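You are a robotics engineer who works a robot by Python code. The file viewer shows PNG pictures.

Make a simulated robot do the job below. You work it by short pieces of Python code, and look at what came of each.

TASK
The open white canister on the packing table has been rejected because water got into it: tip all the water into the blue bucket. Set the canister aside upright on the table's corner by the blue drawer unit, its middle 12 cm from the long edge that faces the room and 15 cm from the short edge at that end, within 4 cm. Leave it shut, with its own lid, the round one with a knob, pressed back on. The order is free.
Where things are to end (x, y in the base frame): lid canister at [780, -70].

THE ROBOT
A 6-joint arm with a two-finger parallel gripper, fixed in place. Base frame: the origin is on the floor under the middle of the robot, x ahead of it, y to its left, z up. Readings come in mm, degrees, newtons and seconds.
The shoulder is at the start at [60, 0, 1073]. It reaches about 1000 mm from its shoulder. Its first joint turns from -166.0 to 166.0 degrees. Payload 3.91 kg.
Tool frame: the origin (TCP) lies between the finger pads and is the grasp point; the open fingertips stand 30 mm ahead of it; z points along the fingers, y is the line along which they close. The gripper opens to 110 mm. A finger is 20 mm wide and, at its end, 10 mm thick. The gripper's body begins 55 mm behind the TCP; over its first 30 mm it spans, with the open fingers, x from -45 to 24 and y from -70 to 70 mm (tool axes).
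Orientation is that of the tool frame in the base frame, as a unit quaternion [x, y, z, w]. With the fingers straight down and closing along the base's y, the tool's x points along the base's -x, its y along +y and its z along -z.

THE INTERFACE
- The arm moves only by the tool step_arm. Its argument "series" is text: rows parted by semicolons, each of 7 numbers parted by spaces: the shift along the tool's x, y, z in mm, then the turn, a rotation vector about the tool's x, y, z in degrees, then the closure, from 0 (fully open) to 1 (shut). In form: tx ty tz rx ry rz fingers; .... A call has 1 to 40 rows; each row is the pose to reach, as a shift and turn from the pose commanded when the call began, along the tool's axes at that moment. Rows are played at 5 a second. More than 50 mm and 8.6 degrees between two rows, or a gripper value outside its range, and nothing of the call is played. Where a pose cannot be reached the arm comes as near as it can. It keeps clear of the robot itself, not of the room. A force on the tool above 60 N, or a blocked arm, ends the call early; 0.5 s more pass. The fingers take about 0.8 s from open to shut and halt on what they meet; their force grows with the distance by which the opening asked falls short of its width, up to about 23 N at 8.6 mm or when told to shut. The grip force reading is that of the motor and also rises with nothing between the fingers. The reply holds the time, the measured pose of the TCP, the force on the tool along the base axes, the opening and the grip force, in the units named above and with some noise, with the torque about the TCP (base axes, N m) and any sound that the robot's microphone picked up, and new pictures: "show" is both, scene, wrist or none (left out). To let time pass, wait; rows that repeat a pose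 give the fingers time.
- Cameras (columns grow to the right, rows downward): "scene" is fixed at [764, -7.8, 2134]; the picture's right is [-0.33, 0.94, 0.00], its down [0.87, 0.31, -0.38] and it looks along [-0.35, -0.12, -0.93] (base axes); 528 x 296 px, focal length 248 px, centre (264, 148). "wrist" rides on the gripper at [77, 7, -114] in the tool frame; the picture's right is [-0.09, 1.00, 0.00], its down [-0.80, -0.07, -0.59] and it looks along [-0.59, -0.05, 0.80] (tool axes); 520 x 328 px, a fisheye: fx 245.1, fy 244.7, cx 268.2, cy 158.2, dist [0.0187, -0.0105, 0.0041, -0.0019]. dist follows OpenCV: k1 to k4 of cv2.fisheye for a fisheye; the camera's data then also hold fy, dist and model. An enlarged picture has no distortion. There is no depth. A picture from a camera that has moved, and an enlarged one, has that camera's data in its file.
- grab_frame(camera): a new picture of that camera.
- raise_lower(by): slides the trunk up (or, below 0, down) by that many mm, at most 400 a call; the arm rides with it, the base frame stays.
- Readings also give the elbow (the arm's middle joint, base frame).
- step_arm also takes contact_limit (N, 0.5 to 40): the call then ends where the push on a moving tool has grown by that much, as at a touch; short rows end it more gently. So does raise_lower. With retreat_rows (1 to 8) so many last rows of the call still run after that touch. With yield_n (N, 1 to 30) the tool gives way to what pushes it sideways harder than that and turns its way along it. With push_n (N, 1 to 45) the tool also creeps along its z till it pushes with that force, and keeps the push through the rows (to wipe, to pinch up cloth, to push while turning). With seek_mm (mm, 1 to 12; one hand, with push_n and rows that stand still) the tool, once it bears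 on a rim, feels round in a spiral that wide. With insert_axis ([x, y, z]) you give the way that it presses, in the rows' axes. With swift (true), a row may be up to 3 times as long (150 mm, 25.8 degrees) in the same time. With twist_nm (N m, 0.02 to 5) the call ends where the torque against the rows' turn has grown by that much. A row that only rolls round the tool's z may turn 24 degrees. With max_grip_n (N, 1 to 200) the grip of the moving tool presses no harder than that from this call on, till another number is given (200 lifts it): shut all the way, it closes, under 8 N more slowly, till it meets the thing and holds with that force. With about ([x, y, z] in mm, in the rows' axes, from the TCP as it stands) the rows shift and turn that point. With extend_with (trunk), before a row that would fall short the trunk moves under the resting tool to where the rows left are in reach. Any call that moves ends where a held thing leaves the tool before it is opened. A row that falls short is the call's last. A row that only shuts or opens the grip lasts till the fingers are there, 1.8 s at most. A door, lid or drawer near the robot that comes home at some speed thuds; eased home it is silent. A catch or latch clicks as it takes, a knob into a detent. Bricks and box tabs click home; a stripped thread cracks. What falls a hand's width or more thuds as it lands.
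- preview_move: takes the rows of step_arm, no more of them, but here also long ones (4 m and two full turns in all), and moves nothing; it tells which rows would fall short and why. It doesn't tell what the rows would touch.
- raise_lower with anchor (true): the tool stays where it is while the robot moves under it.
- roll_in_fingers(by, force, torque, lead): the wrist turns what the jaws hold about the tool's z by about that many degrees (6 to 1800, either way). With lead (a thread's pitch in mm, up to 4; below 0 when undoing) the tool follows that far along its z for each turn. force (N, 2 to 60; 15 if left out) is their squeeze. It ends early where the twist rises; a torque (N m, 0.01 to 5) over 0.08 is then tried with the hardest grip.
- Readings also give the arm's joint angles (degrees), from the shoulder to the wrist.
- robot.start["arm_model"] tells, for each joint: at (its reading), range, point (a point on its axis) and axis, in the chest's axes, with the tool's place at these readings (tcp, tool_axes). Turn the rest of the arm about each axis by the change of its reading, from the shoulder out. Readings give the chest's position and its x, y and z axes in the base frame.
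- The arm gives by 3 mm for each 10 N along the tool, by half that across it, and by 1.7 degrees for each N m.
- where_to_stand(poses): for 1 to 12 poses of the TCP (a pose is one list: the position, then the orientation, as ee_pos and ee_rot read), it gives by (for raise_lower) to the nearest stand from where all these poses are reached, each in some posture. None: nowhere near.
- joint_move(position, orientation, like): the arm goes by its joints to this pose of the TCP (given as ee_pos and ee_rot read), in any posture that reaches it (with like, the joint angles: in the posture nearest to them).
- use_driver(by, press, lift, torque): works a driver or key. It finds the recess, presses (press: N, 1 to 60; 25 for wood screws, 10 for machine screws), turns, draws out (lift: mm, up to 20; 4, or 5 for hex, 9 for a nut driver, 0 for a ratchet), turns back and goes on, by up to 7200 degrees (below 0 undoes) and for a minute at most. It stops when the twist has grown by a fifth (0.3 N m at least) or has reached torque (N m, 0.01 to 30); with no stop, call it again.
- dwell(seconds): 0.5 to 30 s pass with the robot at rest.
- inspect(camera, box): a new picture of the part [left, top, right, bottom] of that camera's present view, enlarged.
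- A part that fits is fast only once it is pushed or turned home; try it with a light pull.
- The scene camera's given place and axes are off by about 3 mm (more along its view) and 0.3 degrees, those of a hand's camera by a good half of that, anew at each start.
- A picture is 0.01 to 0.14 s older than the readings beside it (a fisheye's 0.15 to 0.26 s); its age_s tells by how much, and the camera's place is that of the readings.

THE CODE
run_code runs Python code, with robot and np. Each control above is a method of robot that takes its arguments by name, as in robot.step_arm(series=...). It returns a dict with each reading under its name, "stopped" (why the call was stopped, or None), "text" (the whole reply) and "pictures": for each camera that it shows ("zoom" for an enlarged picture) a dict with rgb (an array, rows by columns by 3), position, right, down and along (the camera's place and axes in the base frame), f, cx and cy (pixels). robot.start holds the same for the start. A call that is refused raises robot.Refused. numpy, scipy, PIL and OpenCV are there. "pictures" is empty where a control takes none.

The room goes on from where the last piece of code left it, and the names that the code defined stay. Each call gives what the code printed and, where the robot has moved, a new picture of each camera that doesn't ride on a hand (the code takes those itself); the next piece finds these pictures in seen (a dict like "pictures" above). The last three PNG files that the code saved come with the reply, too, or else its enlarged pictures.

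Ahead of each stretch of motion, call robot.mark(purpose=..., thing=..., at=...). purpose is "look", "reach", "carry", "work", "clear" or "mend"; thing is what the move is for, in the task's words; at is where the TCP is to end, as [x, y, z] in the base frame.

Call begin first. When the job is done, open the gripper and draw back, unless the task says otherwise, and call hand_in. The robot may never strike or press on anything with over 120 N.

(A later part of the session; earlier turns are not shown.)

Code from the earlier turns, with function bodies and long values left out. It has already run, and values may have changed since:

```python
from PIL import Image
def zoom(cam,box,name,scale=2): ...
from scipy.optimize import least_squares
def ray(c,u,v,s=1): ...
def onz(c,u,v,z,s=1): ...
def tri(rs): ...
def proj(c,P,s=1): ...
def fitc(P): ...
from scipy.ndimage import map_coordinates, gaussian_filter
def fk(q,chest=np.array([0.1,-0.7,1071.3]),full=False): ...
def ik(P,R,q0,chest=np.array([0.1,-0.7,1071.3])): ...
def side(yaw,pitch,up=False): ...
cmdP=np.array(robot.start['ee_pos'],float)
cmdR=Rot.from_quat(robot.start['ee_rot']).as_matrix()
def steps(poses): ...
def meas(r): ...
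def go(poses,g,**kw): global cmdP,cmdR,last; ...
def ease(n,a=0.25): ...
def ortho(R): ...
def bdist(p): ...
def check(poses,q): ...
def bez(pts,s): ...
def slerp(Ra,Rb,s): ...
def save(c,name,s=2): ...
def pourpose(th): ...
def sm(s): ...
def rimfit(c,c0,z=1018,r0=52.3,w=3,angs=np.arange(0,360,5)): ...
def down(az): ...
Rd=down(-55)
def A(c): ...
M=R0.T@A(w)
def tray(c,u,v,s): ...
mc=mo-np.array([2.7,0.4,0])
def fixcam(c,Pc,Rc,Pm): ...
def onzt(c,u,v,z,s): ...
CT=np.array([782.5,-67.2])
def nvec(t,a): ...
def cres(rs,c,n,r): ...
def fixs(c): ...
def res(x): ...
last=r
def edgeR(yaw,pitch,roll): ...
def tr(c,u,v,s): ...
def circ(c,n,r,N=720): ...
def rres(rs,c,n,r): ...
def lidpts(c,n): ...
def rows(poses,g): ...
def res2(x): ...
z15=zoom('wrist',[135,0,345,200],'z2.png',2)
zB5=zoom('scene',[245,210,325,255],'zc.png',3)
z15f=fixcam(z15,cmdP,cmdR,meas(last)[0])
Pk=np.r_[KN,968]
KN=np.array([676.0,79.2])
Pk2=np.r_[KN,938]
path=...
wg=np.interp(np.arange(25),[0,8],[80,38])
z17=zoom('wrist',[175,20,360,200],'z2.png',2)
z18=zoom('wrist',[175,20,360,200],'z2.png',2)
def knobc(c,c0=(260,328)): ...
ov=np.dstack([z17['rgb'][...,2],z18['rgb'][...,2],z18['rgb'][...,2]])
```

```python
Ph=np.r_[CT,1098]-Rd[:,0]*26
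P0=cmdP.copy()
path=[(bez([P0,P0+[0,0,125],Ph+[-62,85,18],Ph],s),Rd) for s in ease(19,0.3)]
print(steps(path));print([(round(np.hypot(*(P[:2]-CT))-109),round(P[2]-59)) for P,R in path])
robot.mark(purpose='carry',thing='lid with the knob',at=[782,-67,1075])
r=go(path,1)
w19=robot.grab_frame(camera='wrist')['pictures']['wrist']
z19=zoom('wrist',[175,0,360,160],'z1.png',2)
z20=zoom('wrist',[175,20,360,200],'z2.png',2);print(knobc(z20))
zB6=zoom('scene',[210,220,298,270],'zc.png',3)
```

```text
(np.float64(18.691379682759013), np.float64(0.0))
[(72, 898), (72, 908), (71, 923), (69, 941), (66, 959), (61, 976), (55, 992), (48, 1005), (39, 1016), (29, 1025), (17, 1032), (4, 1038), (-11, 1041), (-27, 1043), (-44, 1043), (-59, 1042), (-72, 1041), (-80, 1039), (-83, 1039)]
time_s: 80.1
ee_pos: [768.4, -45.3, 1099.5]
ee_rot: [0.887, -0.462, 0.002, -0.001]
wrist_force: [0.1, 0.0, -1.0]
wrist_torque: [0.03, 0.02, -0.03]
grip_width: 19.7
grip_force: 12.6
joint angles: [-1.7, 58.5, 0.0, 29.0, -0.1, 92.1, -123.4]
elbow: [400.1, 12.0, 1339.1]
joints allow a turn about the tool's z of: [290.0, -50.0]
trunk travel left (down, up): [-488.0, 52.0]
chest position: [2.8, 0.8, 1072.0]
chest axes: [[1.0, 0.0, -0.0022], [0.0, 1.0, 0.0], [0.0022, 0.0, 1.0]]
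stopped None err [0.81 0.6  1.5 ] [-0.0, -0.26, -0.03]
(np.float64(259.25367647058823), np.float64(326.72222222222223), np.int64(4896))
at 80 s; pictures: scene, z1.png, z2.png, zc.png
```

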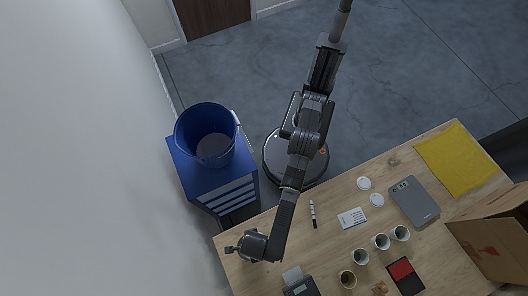

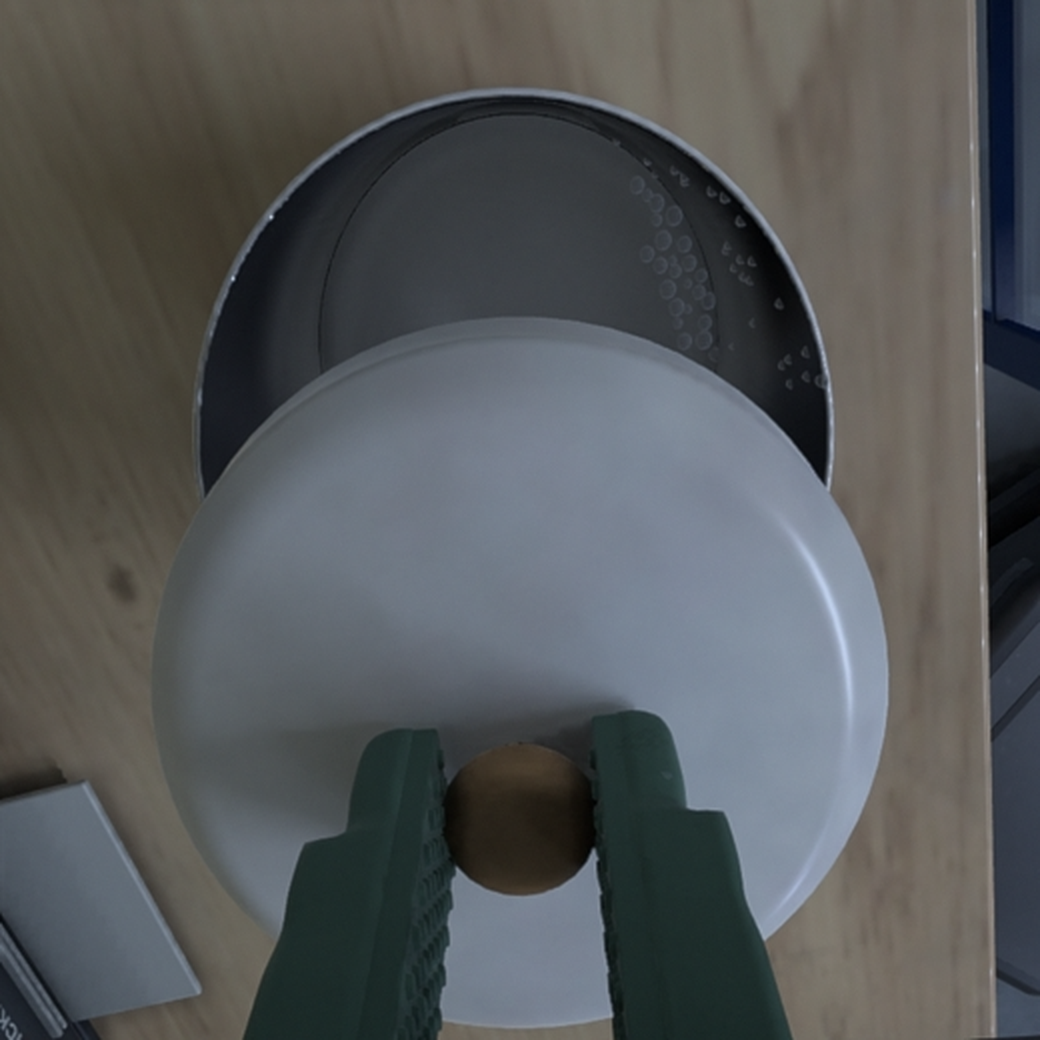

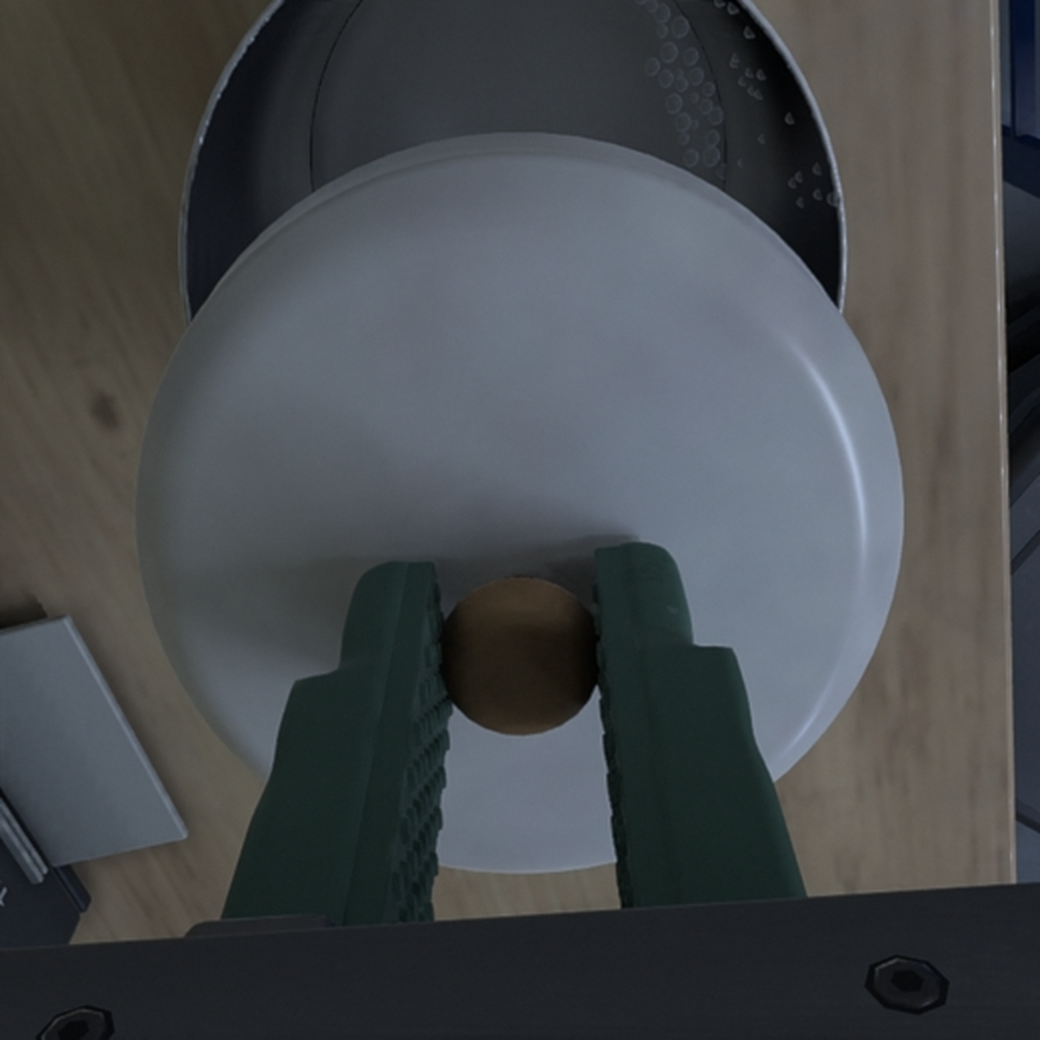

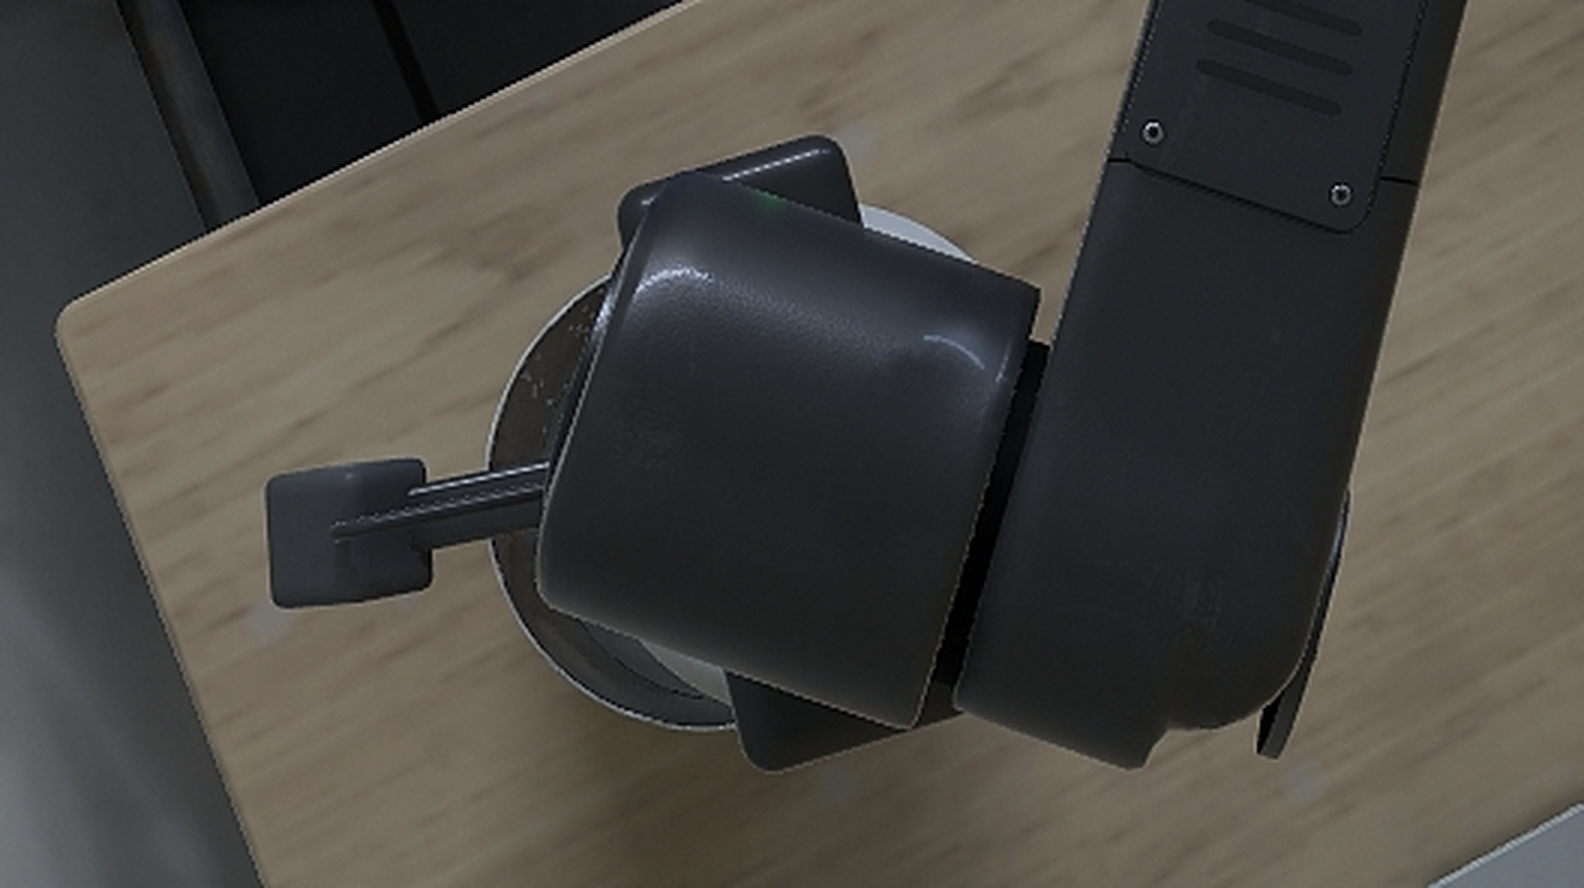

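```python
def toolcam(c):
    c2=dict(c);c2['position']=mc;c2['right'],c2['down'],c2['along']=M.T;return c2
t19=toolcam(z19)
rimo=[(193,425),(203,335),(240,250),(300,173),(370,122),(440,96),(515,88),(590,98),(670,131),(745,192),(800,278),(828,360),(834,420),(831,480),(200,490)]
for z in (81,82,83,84): print(z,fitc([onz(t19,*q,z,2) for q in rimo]))
lb=[(520,317),(450,323),(380,344),(320,375),(590,324),(660,346),(720,377)]
for z in (57,58,59,60): 
    P=np.array([onz(t19,*q,z,2) for q in lb]);s=least_squares(lambda q:np.hypot(*(P[:,:2]-q).T)-54.9,[0,0]);print(z,'lid bottom',s.x,s.fun)
lu=[(152,680),(175,560),(215,485),(885,640),(888,690),(860,545),(865,810),(790,915),(580,1023),(520,1028),(460,1023),(250,908),(175,805)]
for z in (40,41,42,43): print(z,'lid shoulder',fitc([onz(t19,*q,z,2) for q in lu]))
print('knob',onz(t19,521,819,19,2))
```

```text
81 (array([27.68,  1.31, 51.99]), np.float64(0.3116543615446261))
82 (array([27.44,  1.28, 52.25]), np.float64(0.31325421429637146))
83 (array([27.2 ,  1.25, 52.52]), np.float64(0.3148540817740155))
84 (array([26.96,  1.22, 52.79]), np.float64(0.3164539618680706))
57 lid bottom [ 0.15 -0.33] [-0.08 -0.03 -0.01  0.12 -0.06 -0.06  0.16]
58 lid bottom [ 0.05 -0.34] [-0.1  -0.04 -0.01  0.14 -0.07 -0.06  0.18]
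59 lid bottom [-0.05 -0.35] [-0.12 -0.06 -0.01  0.17 -0.09 -0.06  0.21]
60 lid bottom [-0.14 -0.36] [-0.14 -0.07 -0.01  0.2  -0.1  -0.06  0.24]
40 lid shoulder (array([ 0.65,  0.03, 54.1 ]), np.float64(1.0127576809348469))
41 lid shoulder (array([ 0.17, -0.01, 54.45]), np.float64(1.019342712322441))
42 lid shoulder (array([-0.31, -0.05, 54.8 ]), np.float64(1.0259275115695488))
43 lid shoulder (array([-0.79, -0.1 , 55.15]), np.float64(1.0325123278609354))
knob [ 0.36  0.04 19.  ]
at 80 s; pictures: none, as the robot has not moved
```

```python
P0=cmdP.copy();Pc=P0+Rd@np.array([27.0,1.2,19])
robot.mark(purpose='carry',thing='lid with the knob',at=(Pc-[0,0,6]).round().tolist())
r=go([(bez([P0,Pc+[0,0,14],Pc],s),Rd) for s in ease(6,0.45)],1)
z21=zoom('wrist',[175,0,360,160],'z1.png',2)
robot.mark(purpose='work',thing='lid with the knob',at=(Pc-[0,0,20]).round().tolist())
r=go([(Pc-[0,0,h],Rd) for h in np.arange(1.5,22,1.5)],1,contact_limit=5)
z22=zoom('wrist',[175,0,360,160],'z2.png',2)
zB6=zoom('scene',[210,220,298,270],'zc.png',3)
```

```text
time_s: 81.5
ee_pos: [782.8, -66.4, 1080.2]
ee_rot: [0.887, -0.462, 0.002, -0.001]
wrist_force: [-0.7, 0.2, -0.7]
wrist_torque: [0.0, -0.01, -0.01]
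grip_width: 19.7
grip_force: 12.9
joint angles: [0.2, 62.1, 0.0, 25.0, -0.1, 92.5, -125.2]
elbow: [414.6, -0.8, 1317.5]
joints allow a turn about the tool's z of: [290.0, -40.0]
trunk travel left (down, up): [-488.0, 52.0]
chest position: [2.6, 0.9, 1071.6]
chest axes: [[1.0, 0.0, -0.0022], [0.0, 1.0, 0.0001], [0.0022, -0.0001, 1.0]]
stopped None err [0.71 2.31 1.2 ] [-0.0, -0.26, -0.03]
time_s: 84.5
ee_pos: [782.5, -67.5, 1059.9]
ee_rot: [0.887, -0.462, 0.002, 0.0]
wrist_force: [1.3, -1.1, 1.2]
wrist_torque: [-0.05, 0.04, 0.04]
grip_width: 19.7
grip_force: 13.0
joint angles: [0.2, 62.7, 0.0, 27.0, -0.1, 90.0, -125.2]
elbow: [417.4, -1.0, 1314.4]
joints allow a turn about the tool's z of: [290.0, -40.0]
trunk travel left (down, up): [-488.0, 52.0]
chest position: [2.4, 0.9, 1071.7]
chest axes: [[1.0, 0.0, -0.0021], [0.0, 1.0, 0.0001], [0.0021, -0.0001, 1.0]]
stopped None err [0.41 1.21 1.9 ] [-0.11, -0.2, -0.03]
at 85 s; pictures: scene, z1.png, z2.png, zc.png
```

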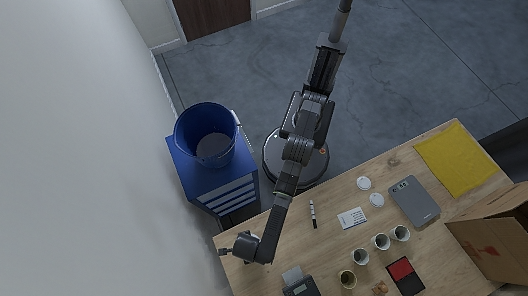

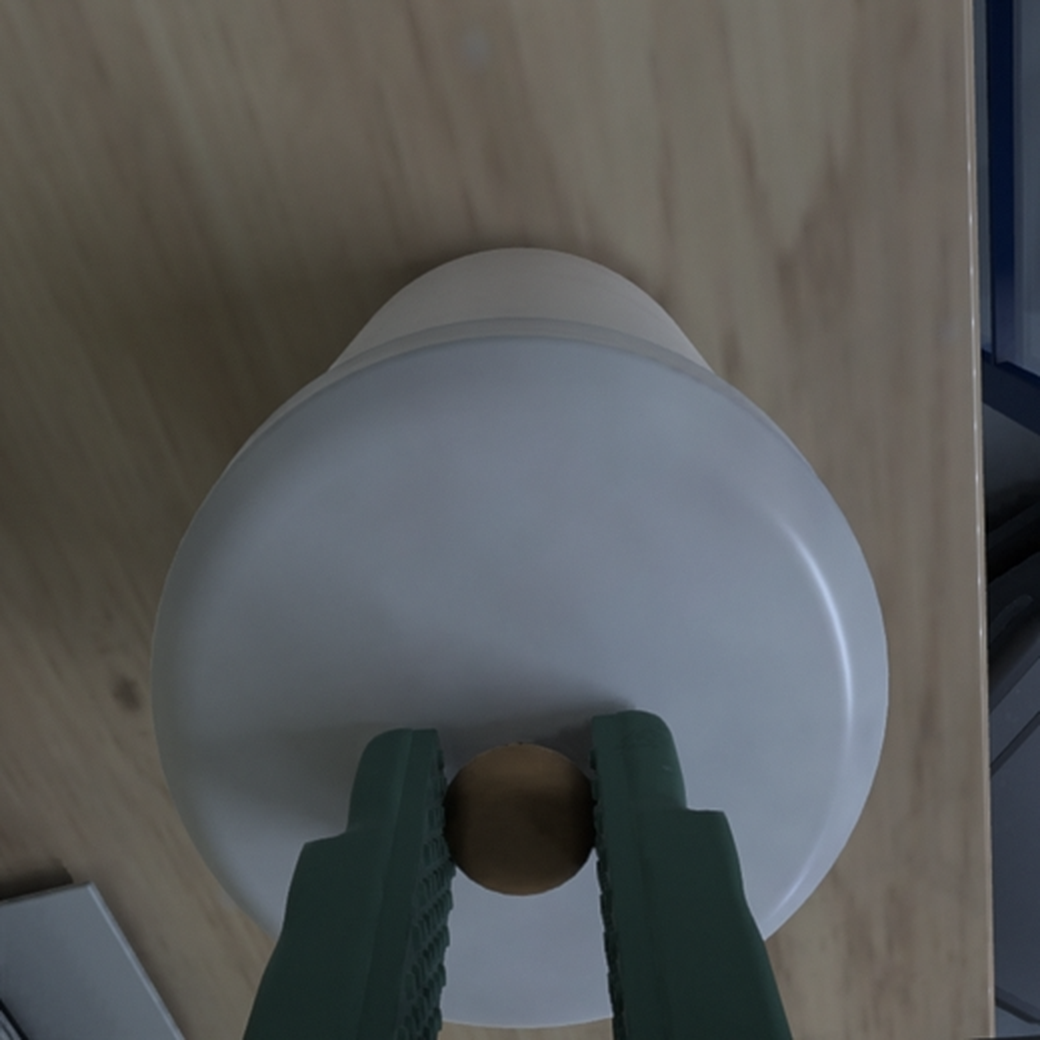

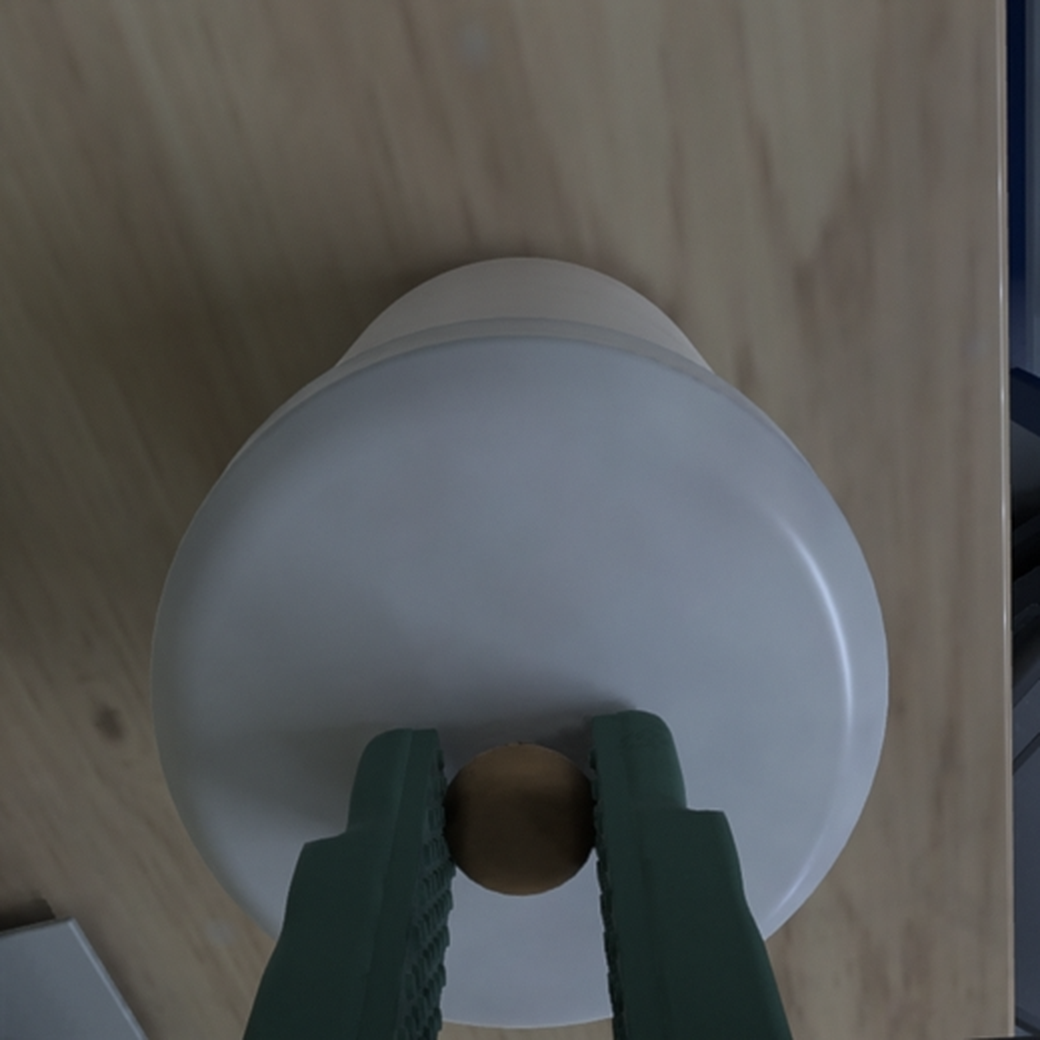

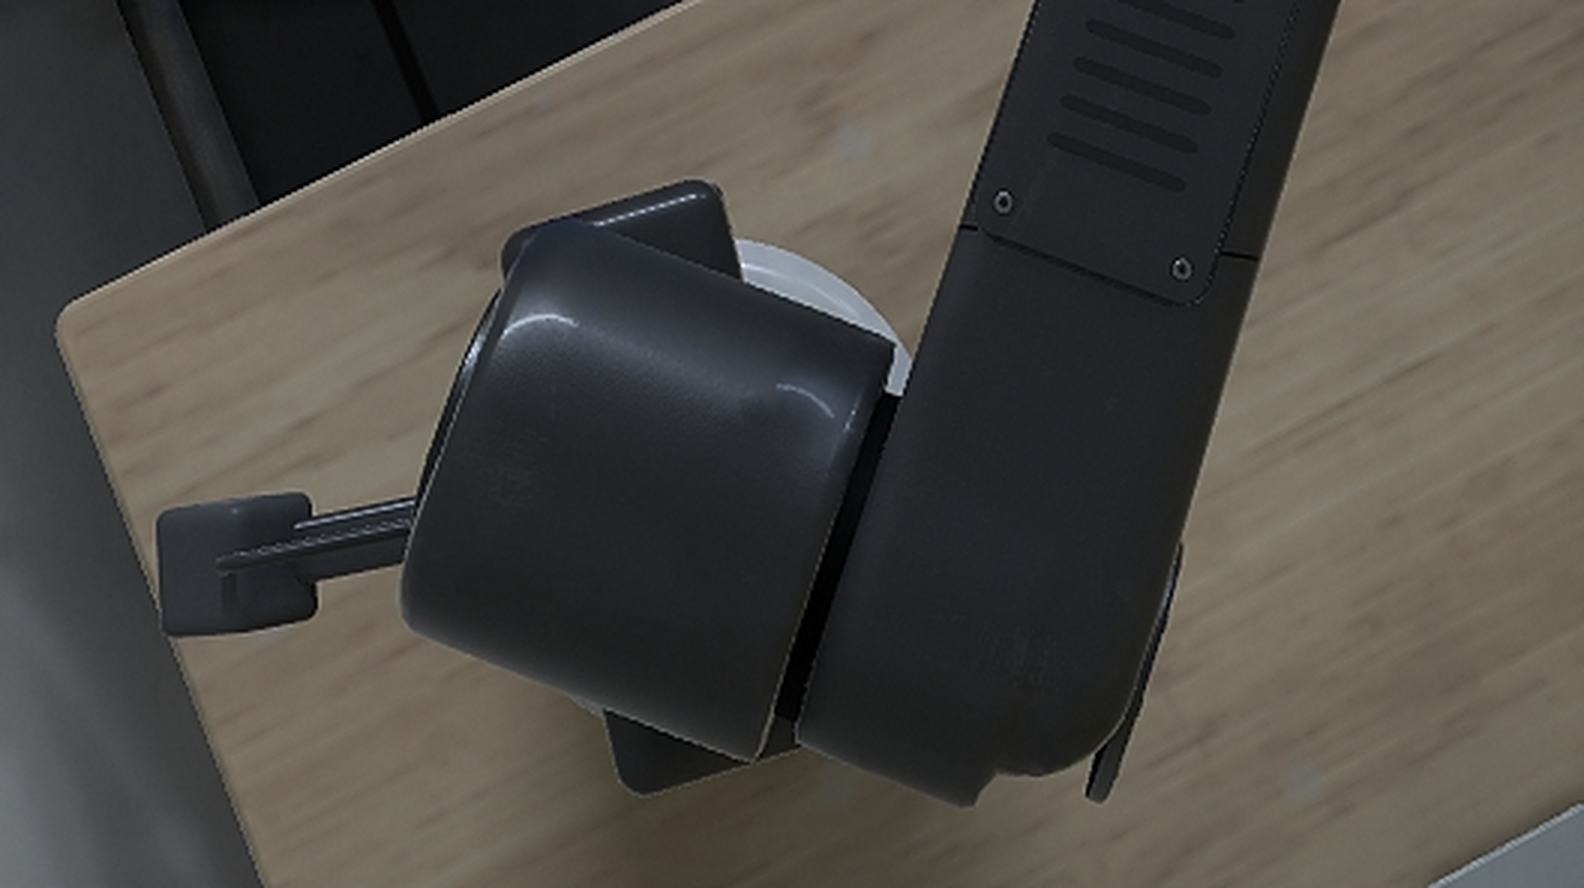

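```python
Pseat=cmdP.copy()
robot.mark(purpose='work',thing='lid with the knob',at=(Pseat-[0,0,2]).round().tolist())
r=go([(cmdP,cmdR)]*8,1,push_n=25)
z23=zoom('wrist',[175,0,360,160],'z2.png',2)
print(knobc(z22,(260,410)),knobc(z23,(260,410)))
```

```text
time_s: 86.3
ee_pos: [781.4, -66.5, 1057.0]
ee_rot: [0.887, -0.461, 0.003, -0.002]
wrist_force: [0.0, -0.3, 24.2]
mean force: [0.44, 0.02, 20.14]
wrist_torque: [0.01, 0.1, 0.03]
grip_width: 20.2
grip_force: 13.0
joint angles: [0.2, 63.2, 0.0, 26.7, 0.0, 89.8, -125.3]
elbow: [421.2, 0.8, 1312.3]
joints allow a turn about the tool's z of: [290.0, -40.0]
trunk travel left (down, up): [-488.0, 52.0]
chest position: [0.2, -1.1, 1072.4]
chest axes: [[1.0, -0.0001, -0.0001], [0.0001, 1.0, -0.0001], [0.0001, 0.0001, 1.0]]
heard: snap
stopped None err [-0.69  2.21 -1.  ] [0.04, -0.41, 0.08]
(np.float64(259.5891507336594), np.float64(408.5084481991996), np.int64(4498)) (np.float64(259.1892361111111), np.float64(411.53797743055554), np.int64(4608))
at 86 s; pictures: scene, z2.png
```

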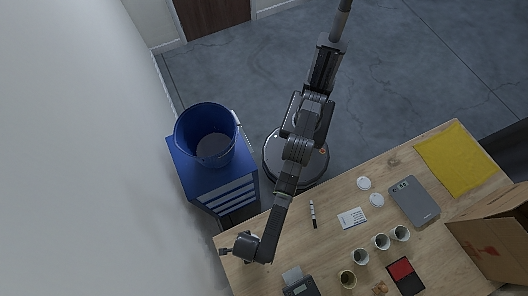

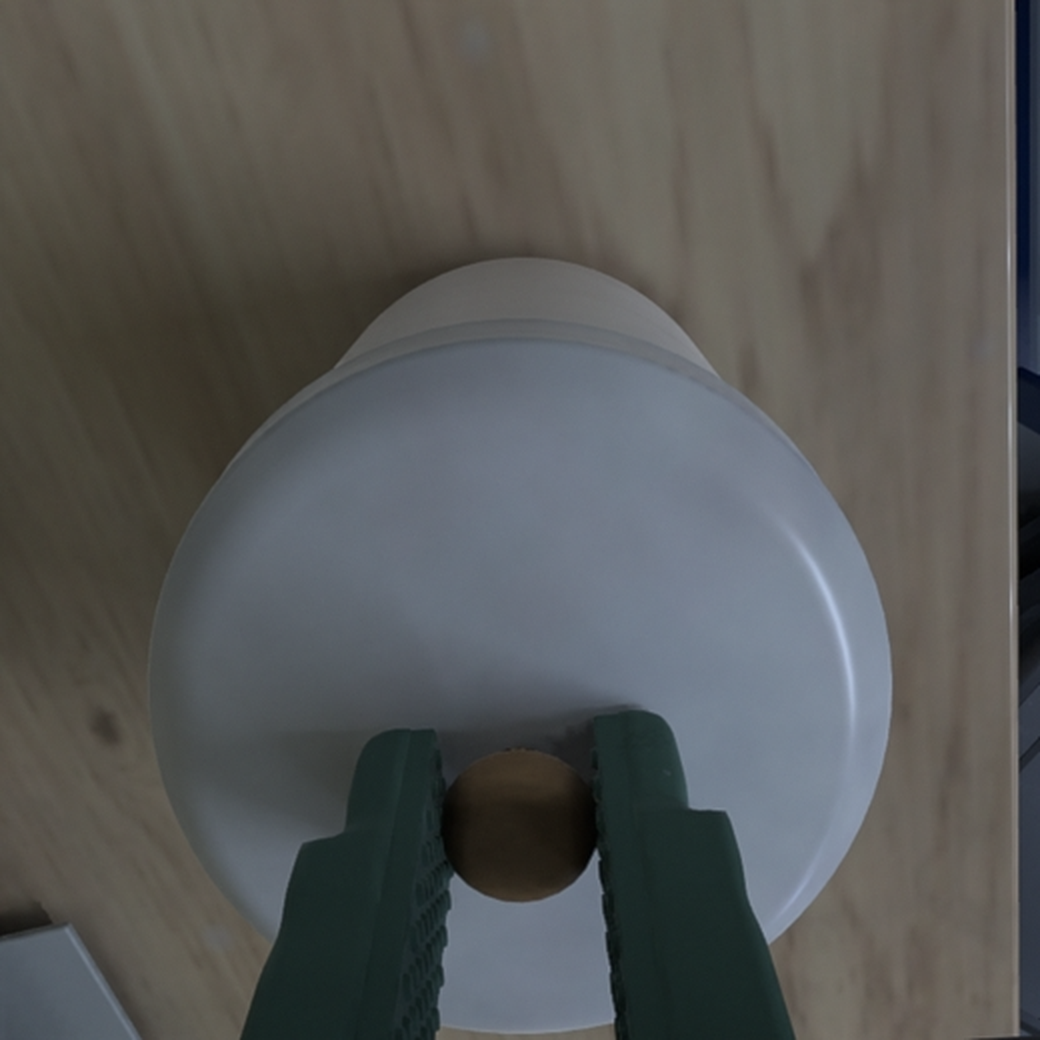

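```python
robot.mark(purpose='work',thing='lid with the knob',at=[782,-67,1062])
r=robot.step_arm(series='; '.join('0 0 %.1f 0 0 0 1'%-h for h in (3,6,9,11.5,11.5,11.5,11.5)));last=r;print(r['text'])
z24=zoom('wrist',[175,0,360,160],'z2.png',2)
```

```text
time_s: 87.8
ee_pos: [781.8, -66.6, 1057.1]
ee_rot: [0.887, -0.461, -0.001, -0.001]
wrist_force: [-0.5, 1.1, 1.8]
mean force: [-0.3, 1.17, 2.55]
wrist_torque: [-0.05, 0.07, -0.03]
grip_width: 19.8
grip_force: 12.5
joint angles: [0.2, 63.1, 0.0, 26.6, 0.1, 90.3, -125.3]
elbow: [419.0, -1.7, 1311.2]
joints allow a turn about the tool's z of: [290.0, -40.0]
trunk travel left (down, up): [-488.0, 52.0]
chest position: [2.1, 0.5, 1072.3]
chest axes: [[1.0, 0.0001, -0.0019], [-0.0001, 1.0, -0.0001], [0.0019, 0.0001, 1.0]]
at 88 s; pictures: scene, z2.png
```

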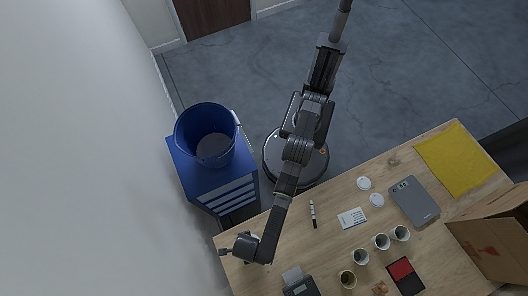

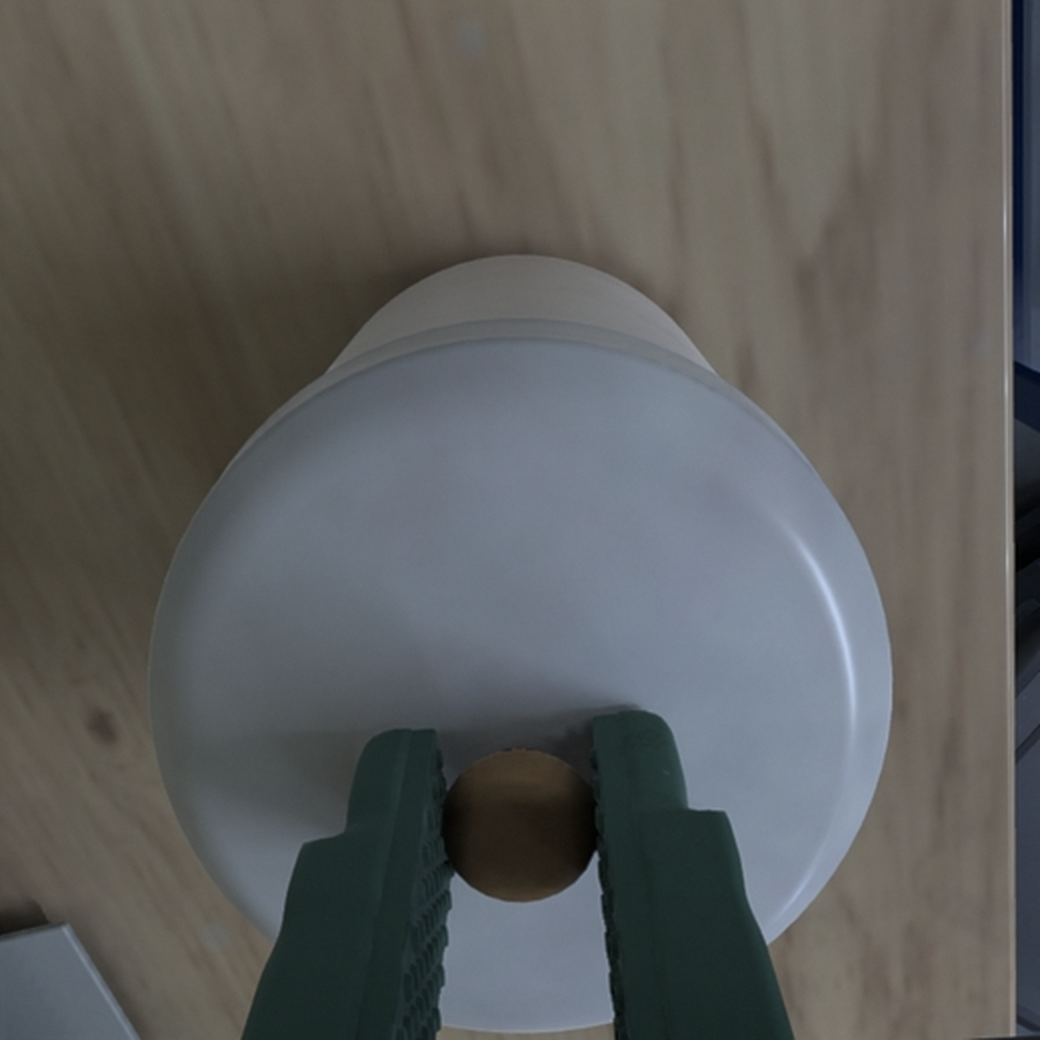

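```python
r=robot.step_arm(series='; '.join('0 0 %.1f 0 0 0 1'%-h for h in (2,4.5,6.5,6.5,6.5,6.5)));last=r;print(r['text'])
z25=zoom('wrist',[175,0,360,160],'z2.png',2)
```

```text
time_s: 89.1
ee_pos: [782.1, -68.6, 1062.8]
ee_rot: [0.887, -0.461, 0.0, -0.002]
wrist_force: [0.4, 0.2, -1.3]
mean force: [0.24, -0.01, -0.65]
wrist_torque: [0.01, 0.01, 0.0]
grip_width: 19.9
grip_force: 12.2
joint angles: [0.3, 62.7, 0.0, 26.2, 0.2, 90.9, -125.3]
elbow: [419.3, 0.1, 1315.3]
joints allow a turn about the tool's z of: [290.0, -40.0]
trunk travel left (down, up): [-488.0, 52.0]
chest position: [2.5, 0.3, 1072.3]
chest axes: [[1.0, 0.0, -0.0022], [0.0, 1.0, 0.0001], [0.0022, -0.0001, 1.0]]
heard: pop
at 89 s; pictures: scene, z2.png
```

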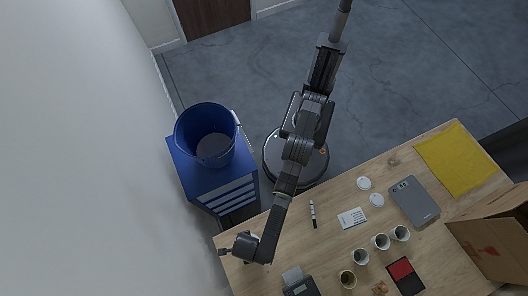

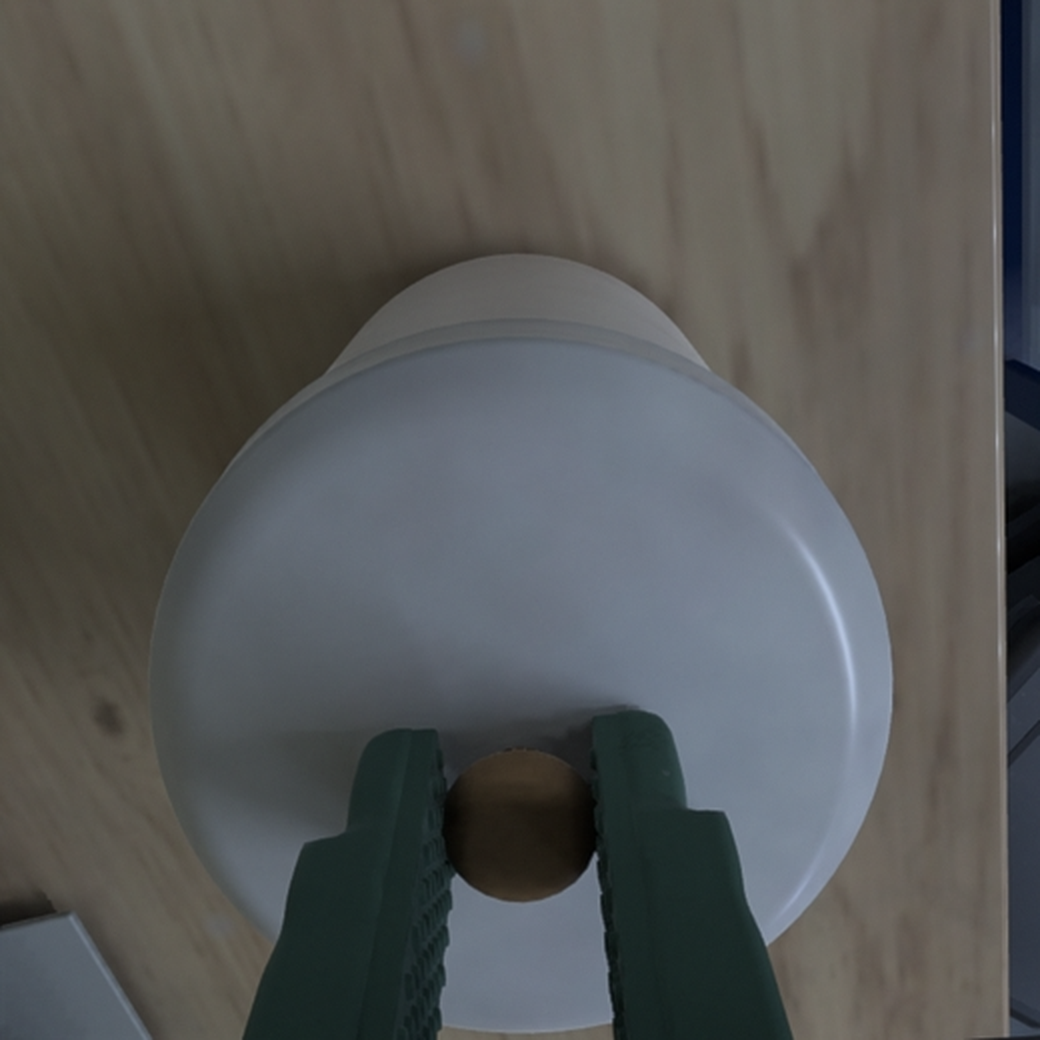

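```python
robot.mark(purpose='work',thing='lid with the knob',at=[782,-68,1088])
r=robot.step_arm(series='; '.join('0 0 %.1f 0 0 0 1'%-h for h in (4,12,21,26)));last=r;print(r['text'])
z26=zoom('wrist',[175,0,360,160],'z1.png',2)
```

```text
time_s: 90.4
ee_pos: [784.6, -67.9, 1086.8]
ee_rot: [0.887, -0.461, -0.001, -0.002]
wrist_force: [0.1, -0.3, -0.3]
wrist_torque: [0.03, 0.0, 0.0]
grip_width: 19.9
grip_force: 11.8
joint angles: [0.2, 62.5, 0.0, 22.9, 0.2, 94.4, -125.2]
elbow: [418.0, -0.5, 1316.8]
joints allow a turn about the tool's z of: [290.0, -40.0]
trunk travel left (down, up): [-488.0, 52.0]
chest position: [2.5, 0.3, 1072.3]
chest axes: [[1.0, 0.0, -0.0022], [0.0, 1.0, 0.0001], [0.0022, -0.0001, 1.0]]
at 90 s; pictures: scene, z1.png
```

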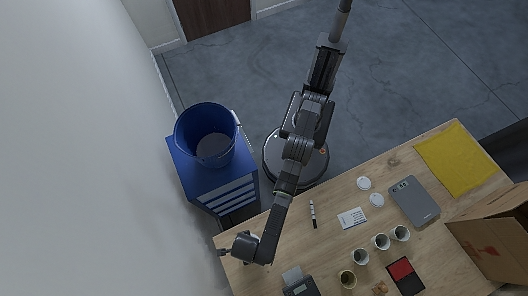

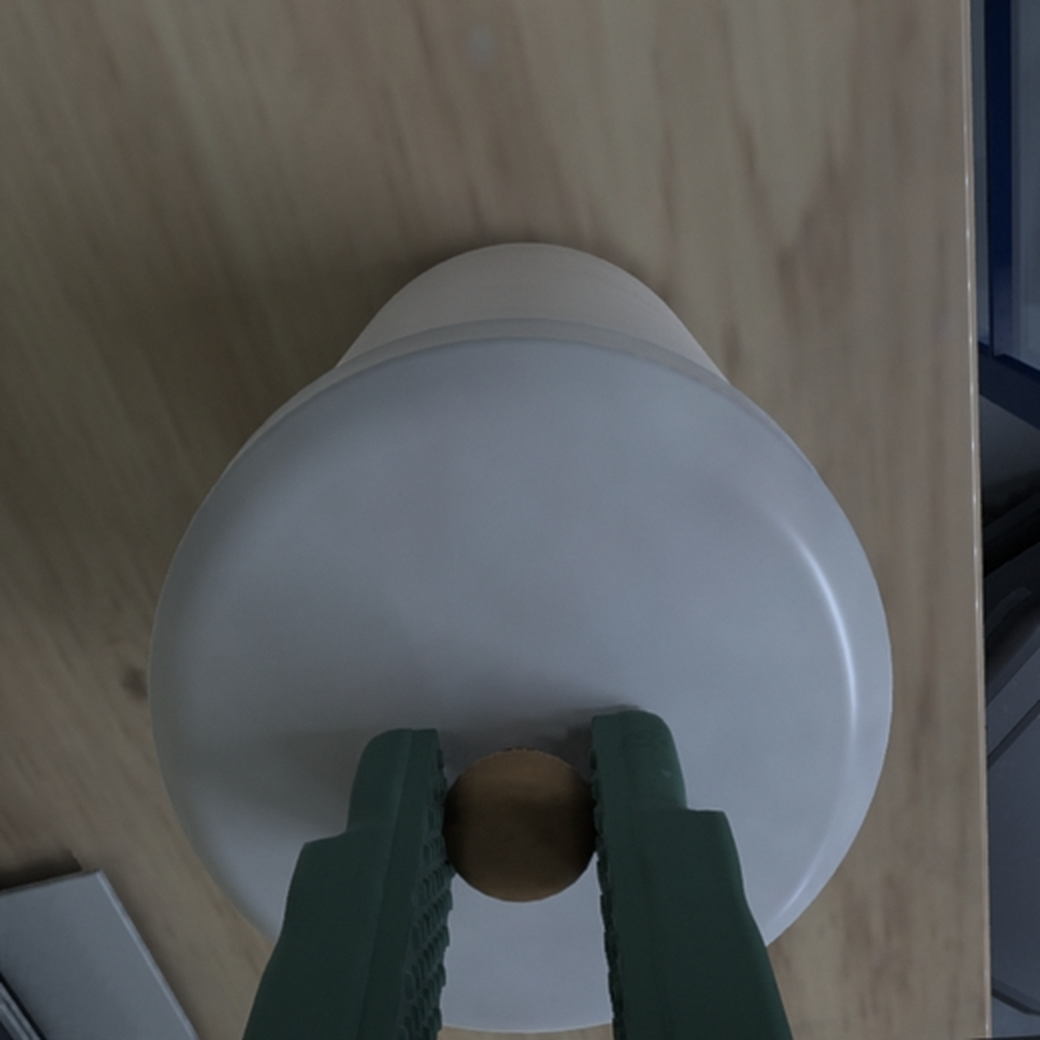

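```python
def basefit(c,zt):
    t=toolcam(c);g=gaussian_filter(c['rgb'].astype(float)[...,2],0.8);pts=[]
    for a in np.radians(np.arange(-36,37,3)):
        rr=np.arange(49,57,0.05);P=np.c_[rr*np.cos(a),rr*np.sin(a),np.full(len(rr),zt)]
        uv=proj(t,P)-0.5;v=map_coordinates(g,[uv[:,1],uv[:,0]],order=3);pts.append(P[np.argmin(np.gradient(v))])
    P=np.array(pts)[:,:2]
    s=least_squares(lambda q:np.hypot(*(P-q).T)-53,[0,0],loss='soft_l1',f_scale=0.2);return s.x,np.median(abs(s.fun))
print(basefit(z21,198),basefit(z22,178),basefit(z24,176),basefit(z25,181),basefit(z26,206))
robot.mark(purpose='work',thing='lid with the knob',at=[782,-67,1057])
r=robot.step_arm(series='0 0.5 3 0 0 0 1; 0 1 7 0 0 0 1; 0 1 10 0 0 0 1');last=r;print(r['text'])
z27=zoom('wrist',[175,0,360,160],'z1.png',2);print(basefit(z27,r['ee_pos'][2]-882))
```

```text
(array([-0.3 , -0.07]), np.float64(0.02169821382156556)) (array([-0.7 ,  0.24]), np.float64(0.016033285509280404)) (array([-0.04, -0.15]), np.float64(0.01863199467436516)) (array([-0.21, -0.37]), np.float64(0.018398077126022372)) (array([0.05, 1.01]), np.float64(0.03365143278368521))
time_s: 91.4
ee_pos: [782.4, -68.1, 1079.0]
ee_rot: [0.887, -0.461, -0.001, -0.002]
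wrist_force: [-0.3, -0.1, -1.0]
wrist_torque: [0.0, 0.0, -0.04]
grip_width: 19.9
grip_force: 12.1
joint angles: [0.3, 62.3, 0.0, 24.8, 0.2, 92.8, -125.3]
elbow: [415.7, -2.0, 1319.0]
joints allow a turn about the tool's z of: [290.0, -40.0]
trunk travel left (down, up): [-488.0, 52.0]
chest position: [2.5, 0.3, 1072.3]
chest axes: [[1.0, 0.0, -0.0022], [0.0, 1.0, 0.0001], [0.0022, -0.0001, 1.0]]
(array([ 1.12, -0.78]), np.float64(0.01933861526746483))
at 91 s; pictures: scene, z1.png
```

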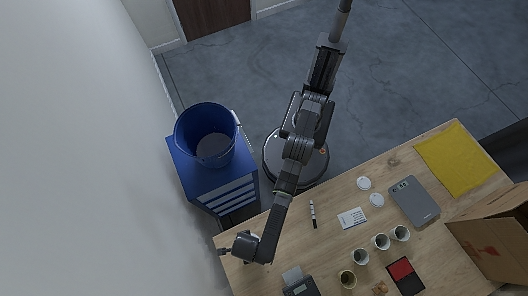

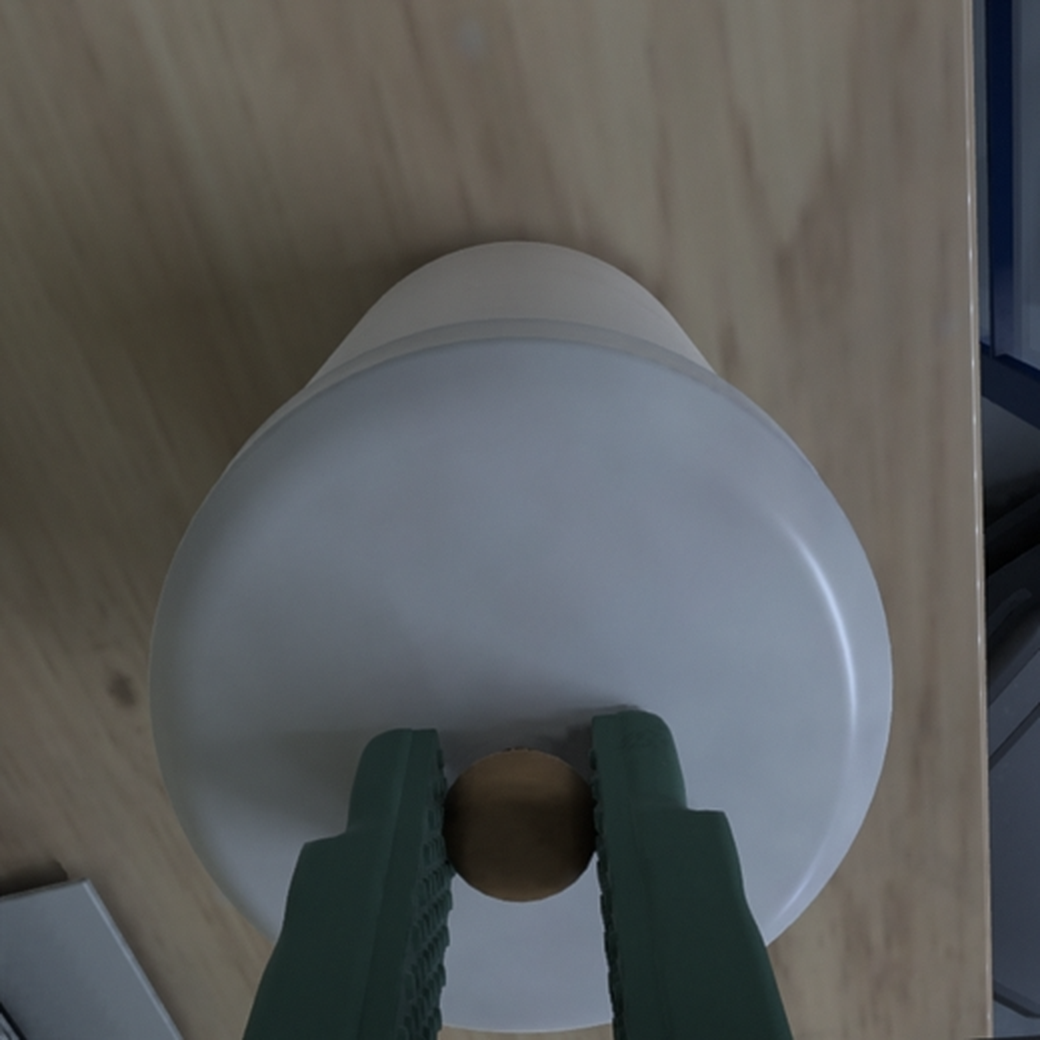

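```python
r=robot.step_arm(series='; '.join('0.9 -0.6 %.1f 0 0 0 1'%h for h in (1,2.5,4,6,8,10,12,14,16,18,20,21.5)),contact_limit=6);last=r;print(r['text'])
if r['ee_pos'][2]<1062:
    r=robot.step_arm(series='; '.join(['0 0 0 0 0 0 1']*10),push_n=32);last=r;print(r['text'])
z28=zoom('wrist',[175,0,360,160],'z1.png',2);print(basefit(z28,r['ee_pos'][2]-882),knobc(z28,(260,410)))
```

```text
time_s: 93.9
ee_pos: [782.1, -67.6, 1057.9]
ee_rot: [0.887, -0.461, -0.001, -0.002]
wrist_force: [0.3, 0.2, 1.7]
wrist_torque: [-0.01, -0.05, 0.0]
grip_width: 19.9
grip_force: 11.7
joint angles: [0.3, 63.0, 0.0, 26.6, 0.2, 90.4, -125.3]
elbow: [420.1, -5.3, 1313.7]
joints allow a turn about the tool's z of: [290.0, -40.0]
trunk travel left (down, up): [-488.0, 52.0]
chest position: [2.4, 0.4, 1072.3]
chest axes: [[1.0, 0.0, -0.0021], [0.0, 1.0, 0.0], [0.0021, 0.0, 1.0]]
time_s: 96.2
ee_pos: [782.5, -67.2, 1057.5]
ee_rot: [0.887, -0.462, 0.003, -0.001]
wrist_force: [0.6, 2.2, 30.9]
mean force: [0.83, 1.57, 26.65]
wrist_torque: [0.02, 0.23, 0.0]
grip_width: 19.9
grip_force: 12.1
joint angles: [0.2, 63.4, 0.0, 26.3, 0.1, 90.0, -125.3]
elbow: [424.8, -2.7, 1308.7]
joints allow a turn about the tool's z of: [290.0, -40.0]
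trunk travel left (down, up): [-488.0, 52.0]
chest position: [0.2, 1.1, 1070.6]
chest axes: [[1.0, 0.0, 0.0005], [0.0, 1.0, -0.0003], [-0.0005, 0.0003, 1.0]]
heard: snap
(array([-0.57,  0.6 ]), np.float64(0.025049639551916414)) (np.float64(259.39760087241), np.float64(411.5075245365322), np.int64(4585))
at 96 s; pictures: scene, z1.png
```

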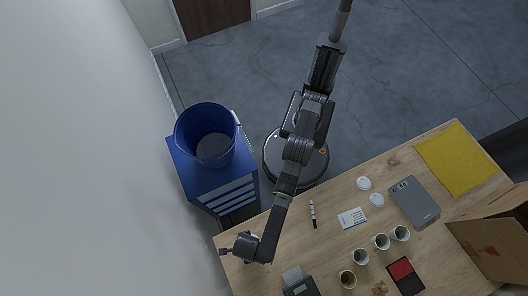

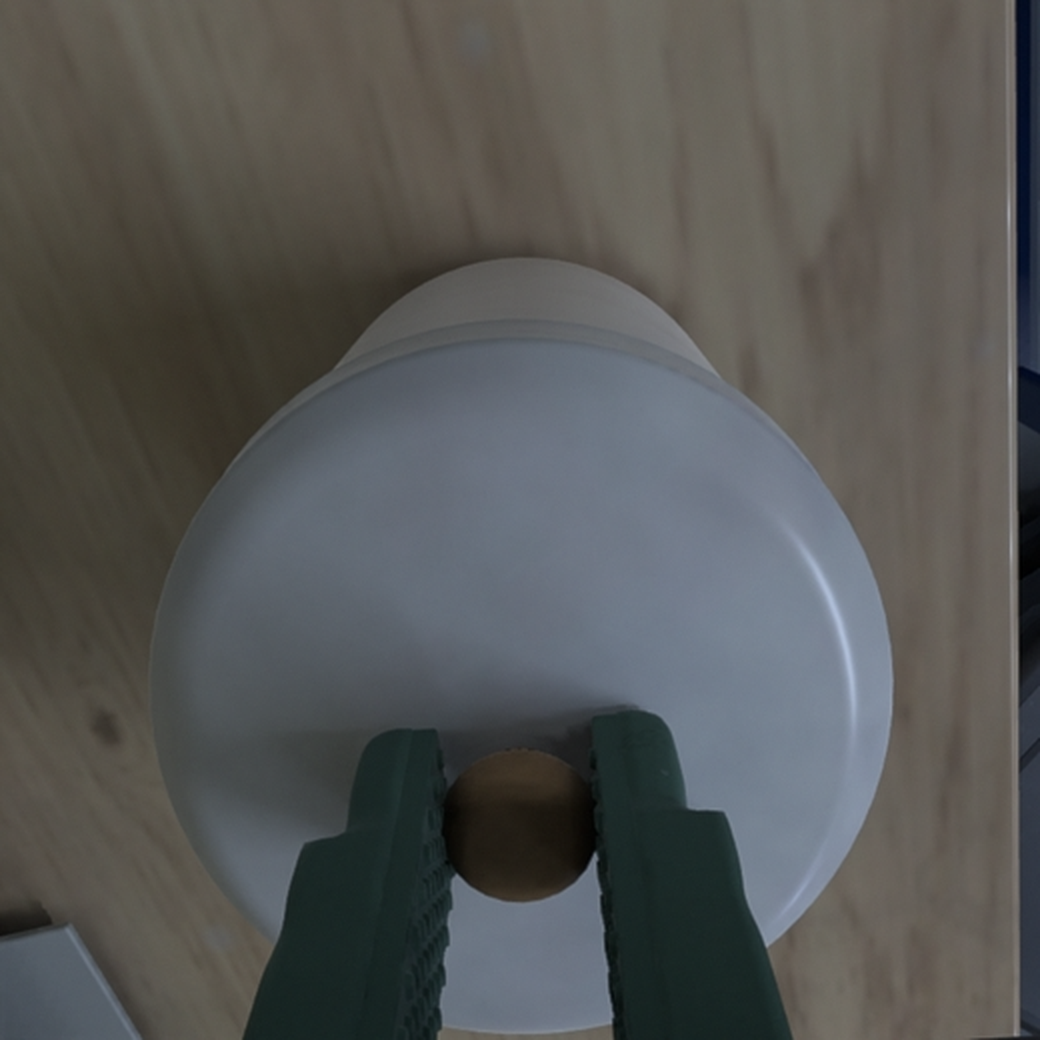

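```python
robot.mark(purpose='clear',thing='lid with the knob',at=[782,-67,1058])
r=robot.step_arm(series='; '.join('0 0 %.1f 0 0 0 1'%-h for h in (3,7,11,13.5))+'; 0 0 -13.5 0 0 0 0.68');last=r;print(r['text'])
z29=zoom('wrist',[175,0,360,160],'z1.png',2)
```

```text
time_s: 97.7
ee_pos: [782.4, -67.5, 1057.6]
ee_rot: [0.887, -0.462, 0.002, -0.001]
wrist_force: [1.1, 1.7, 6.8]
wrist_torque: [-0.05, 0.13, -0.05]
grip_width: 34.5
grip_force: 0.0
joint angles: [0.2, 62.9, 0.0, 27.0, 0.1, 89.9, -125.3]
elbow: [423.2, -3.0, 1310.2]
joints allow a turn about the tool's z of: [290.0, -40.0]
trunk travel left (down, up): [-488.0, 52.0]
chest position: [0.9, 0.6, 1073.2]
chest axes: [[1.0, 0.0, -0.0016], [0.0, 1.0, -0.0002], [0.0016, 0.0002, 1.0]]
at 98 s; pictures: scene, z1.png
```

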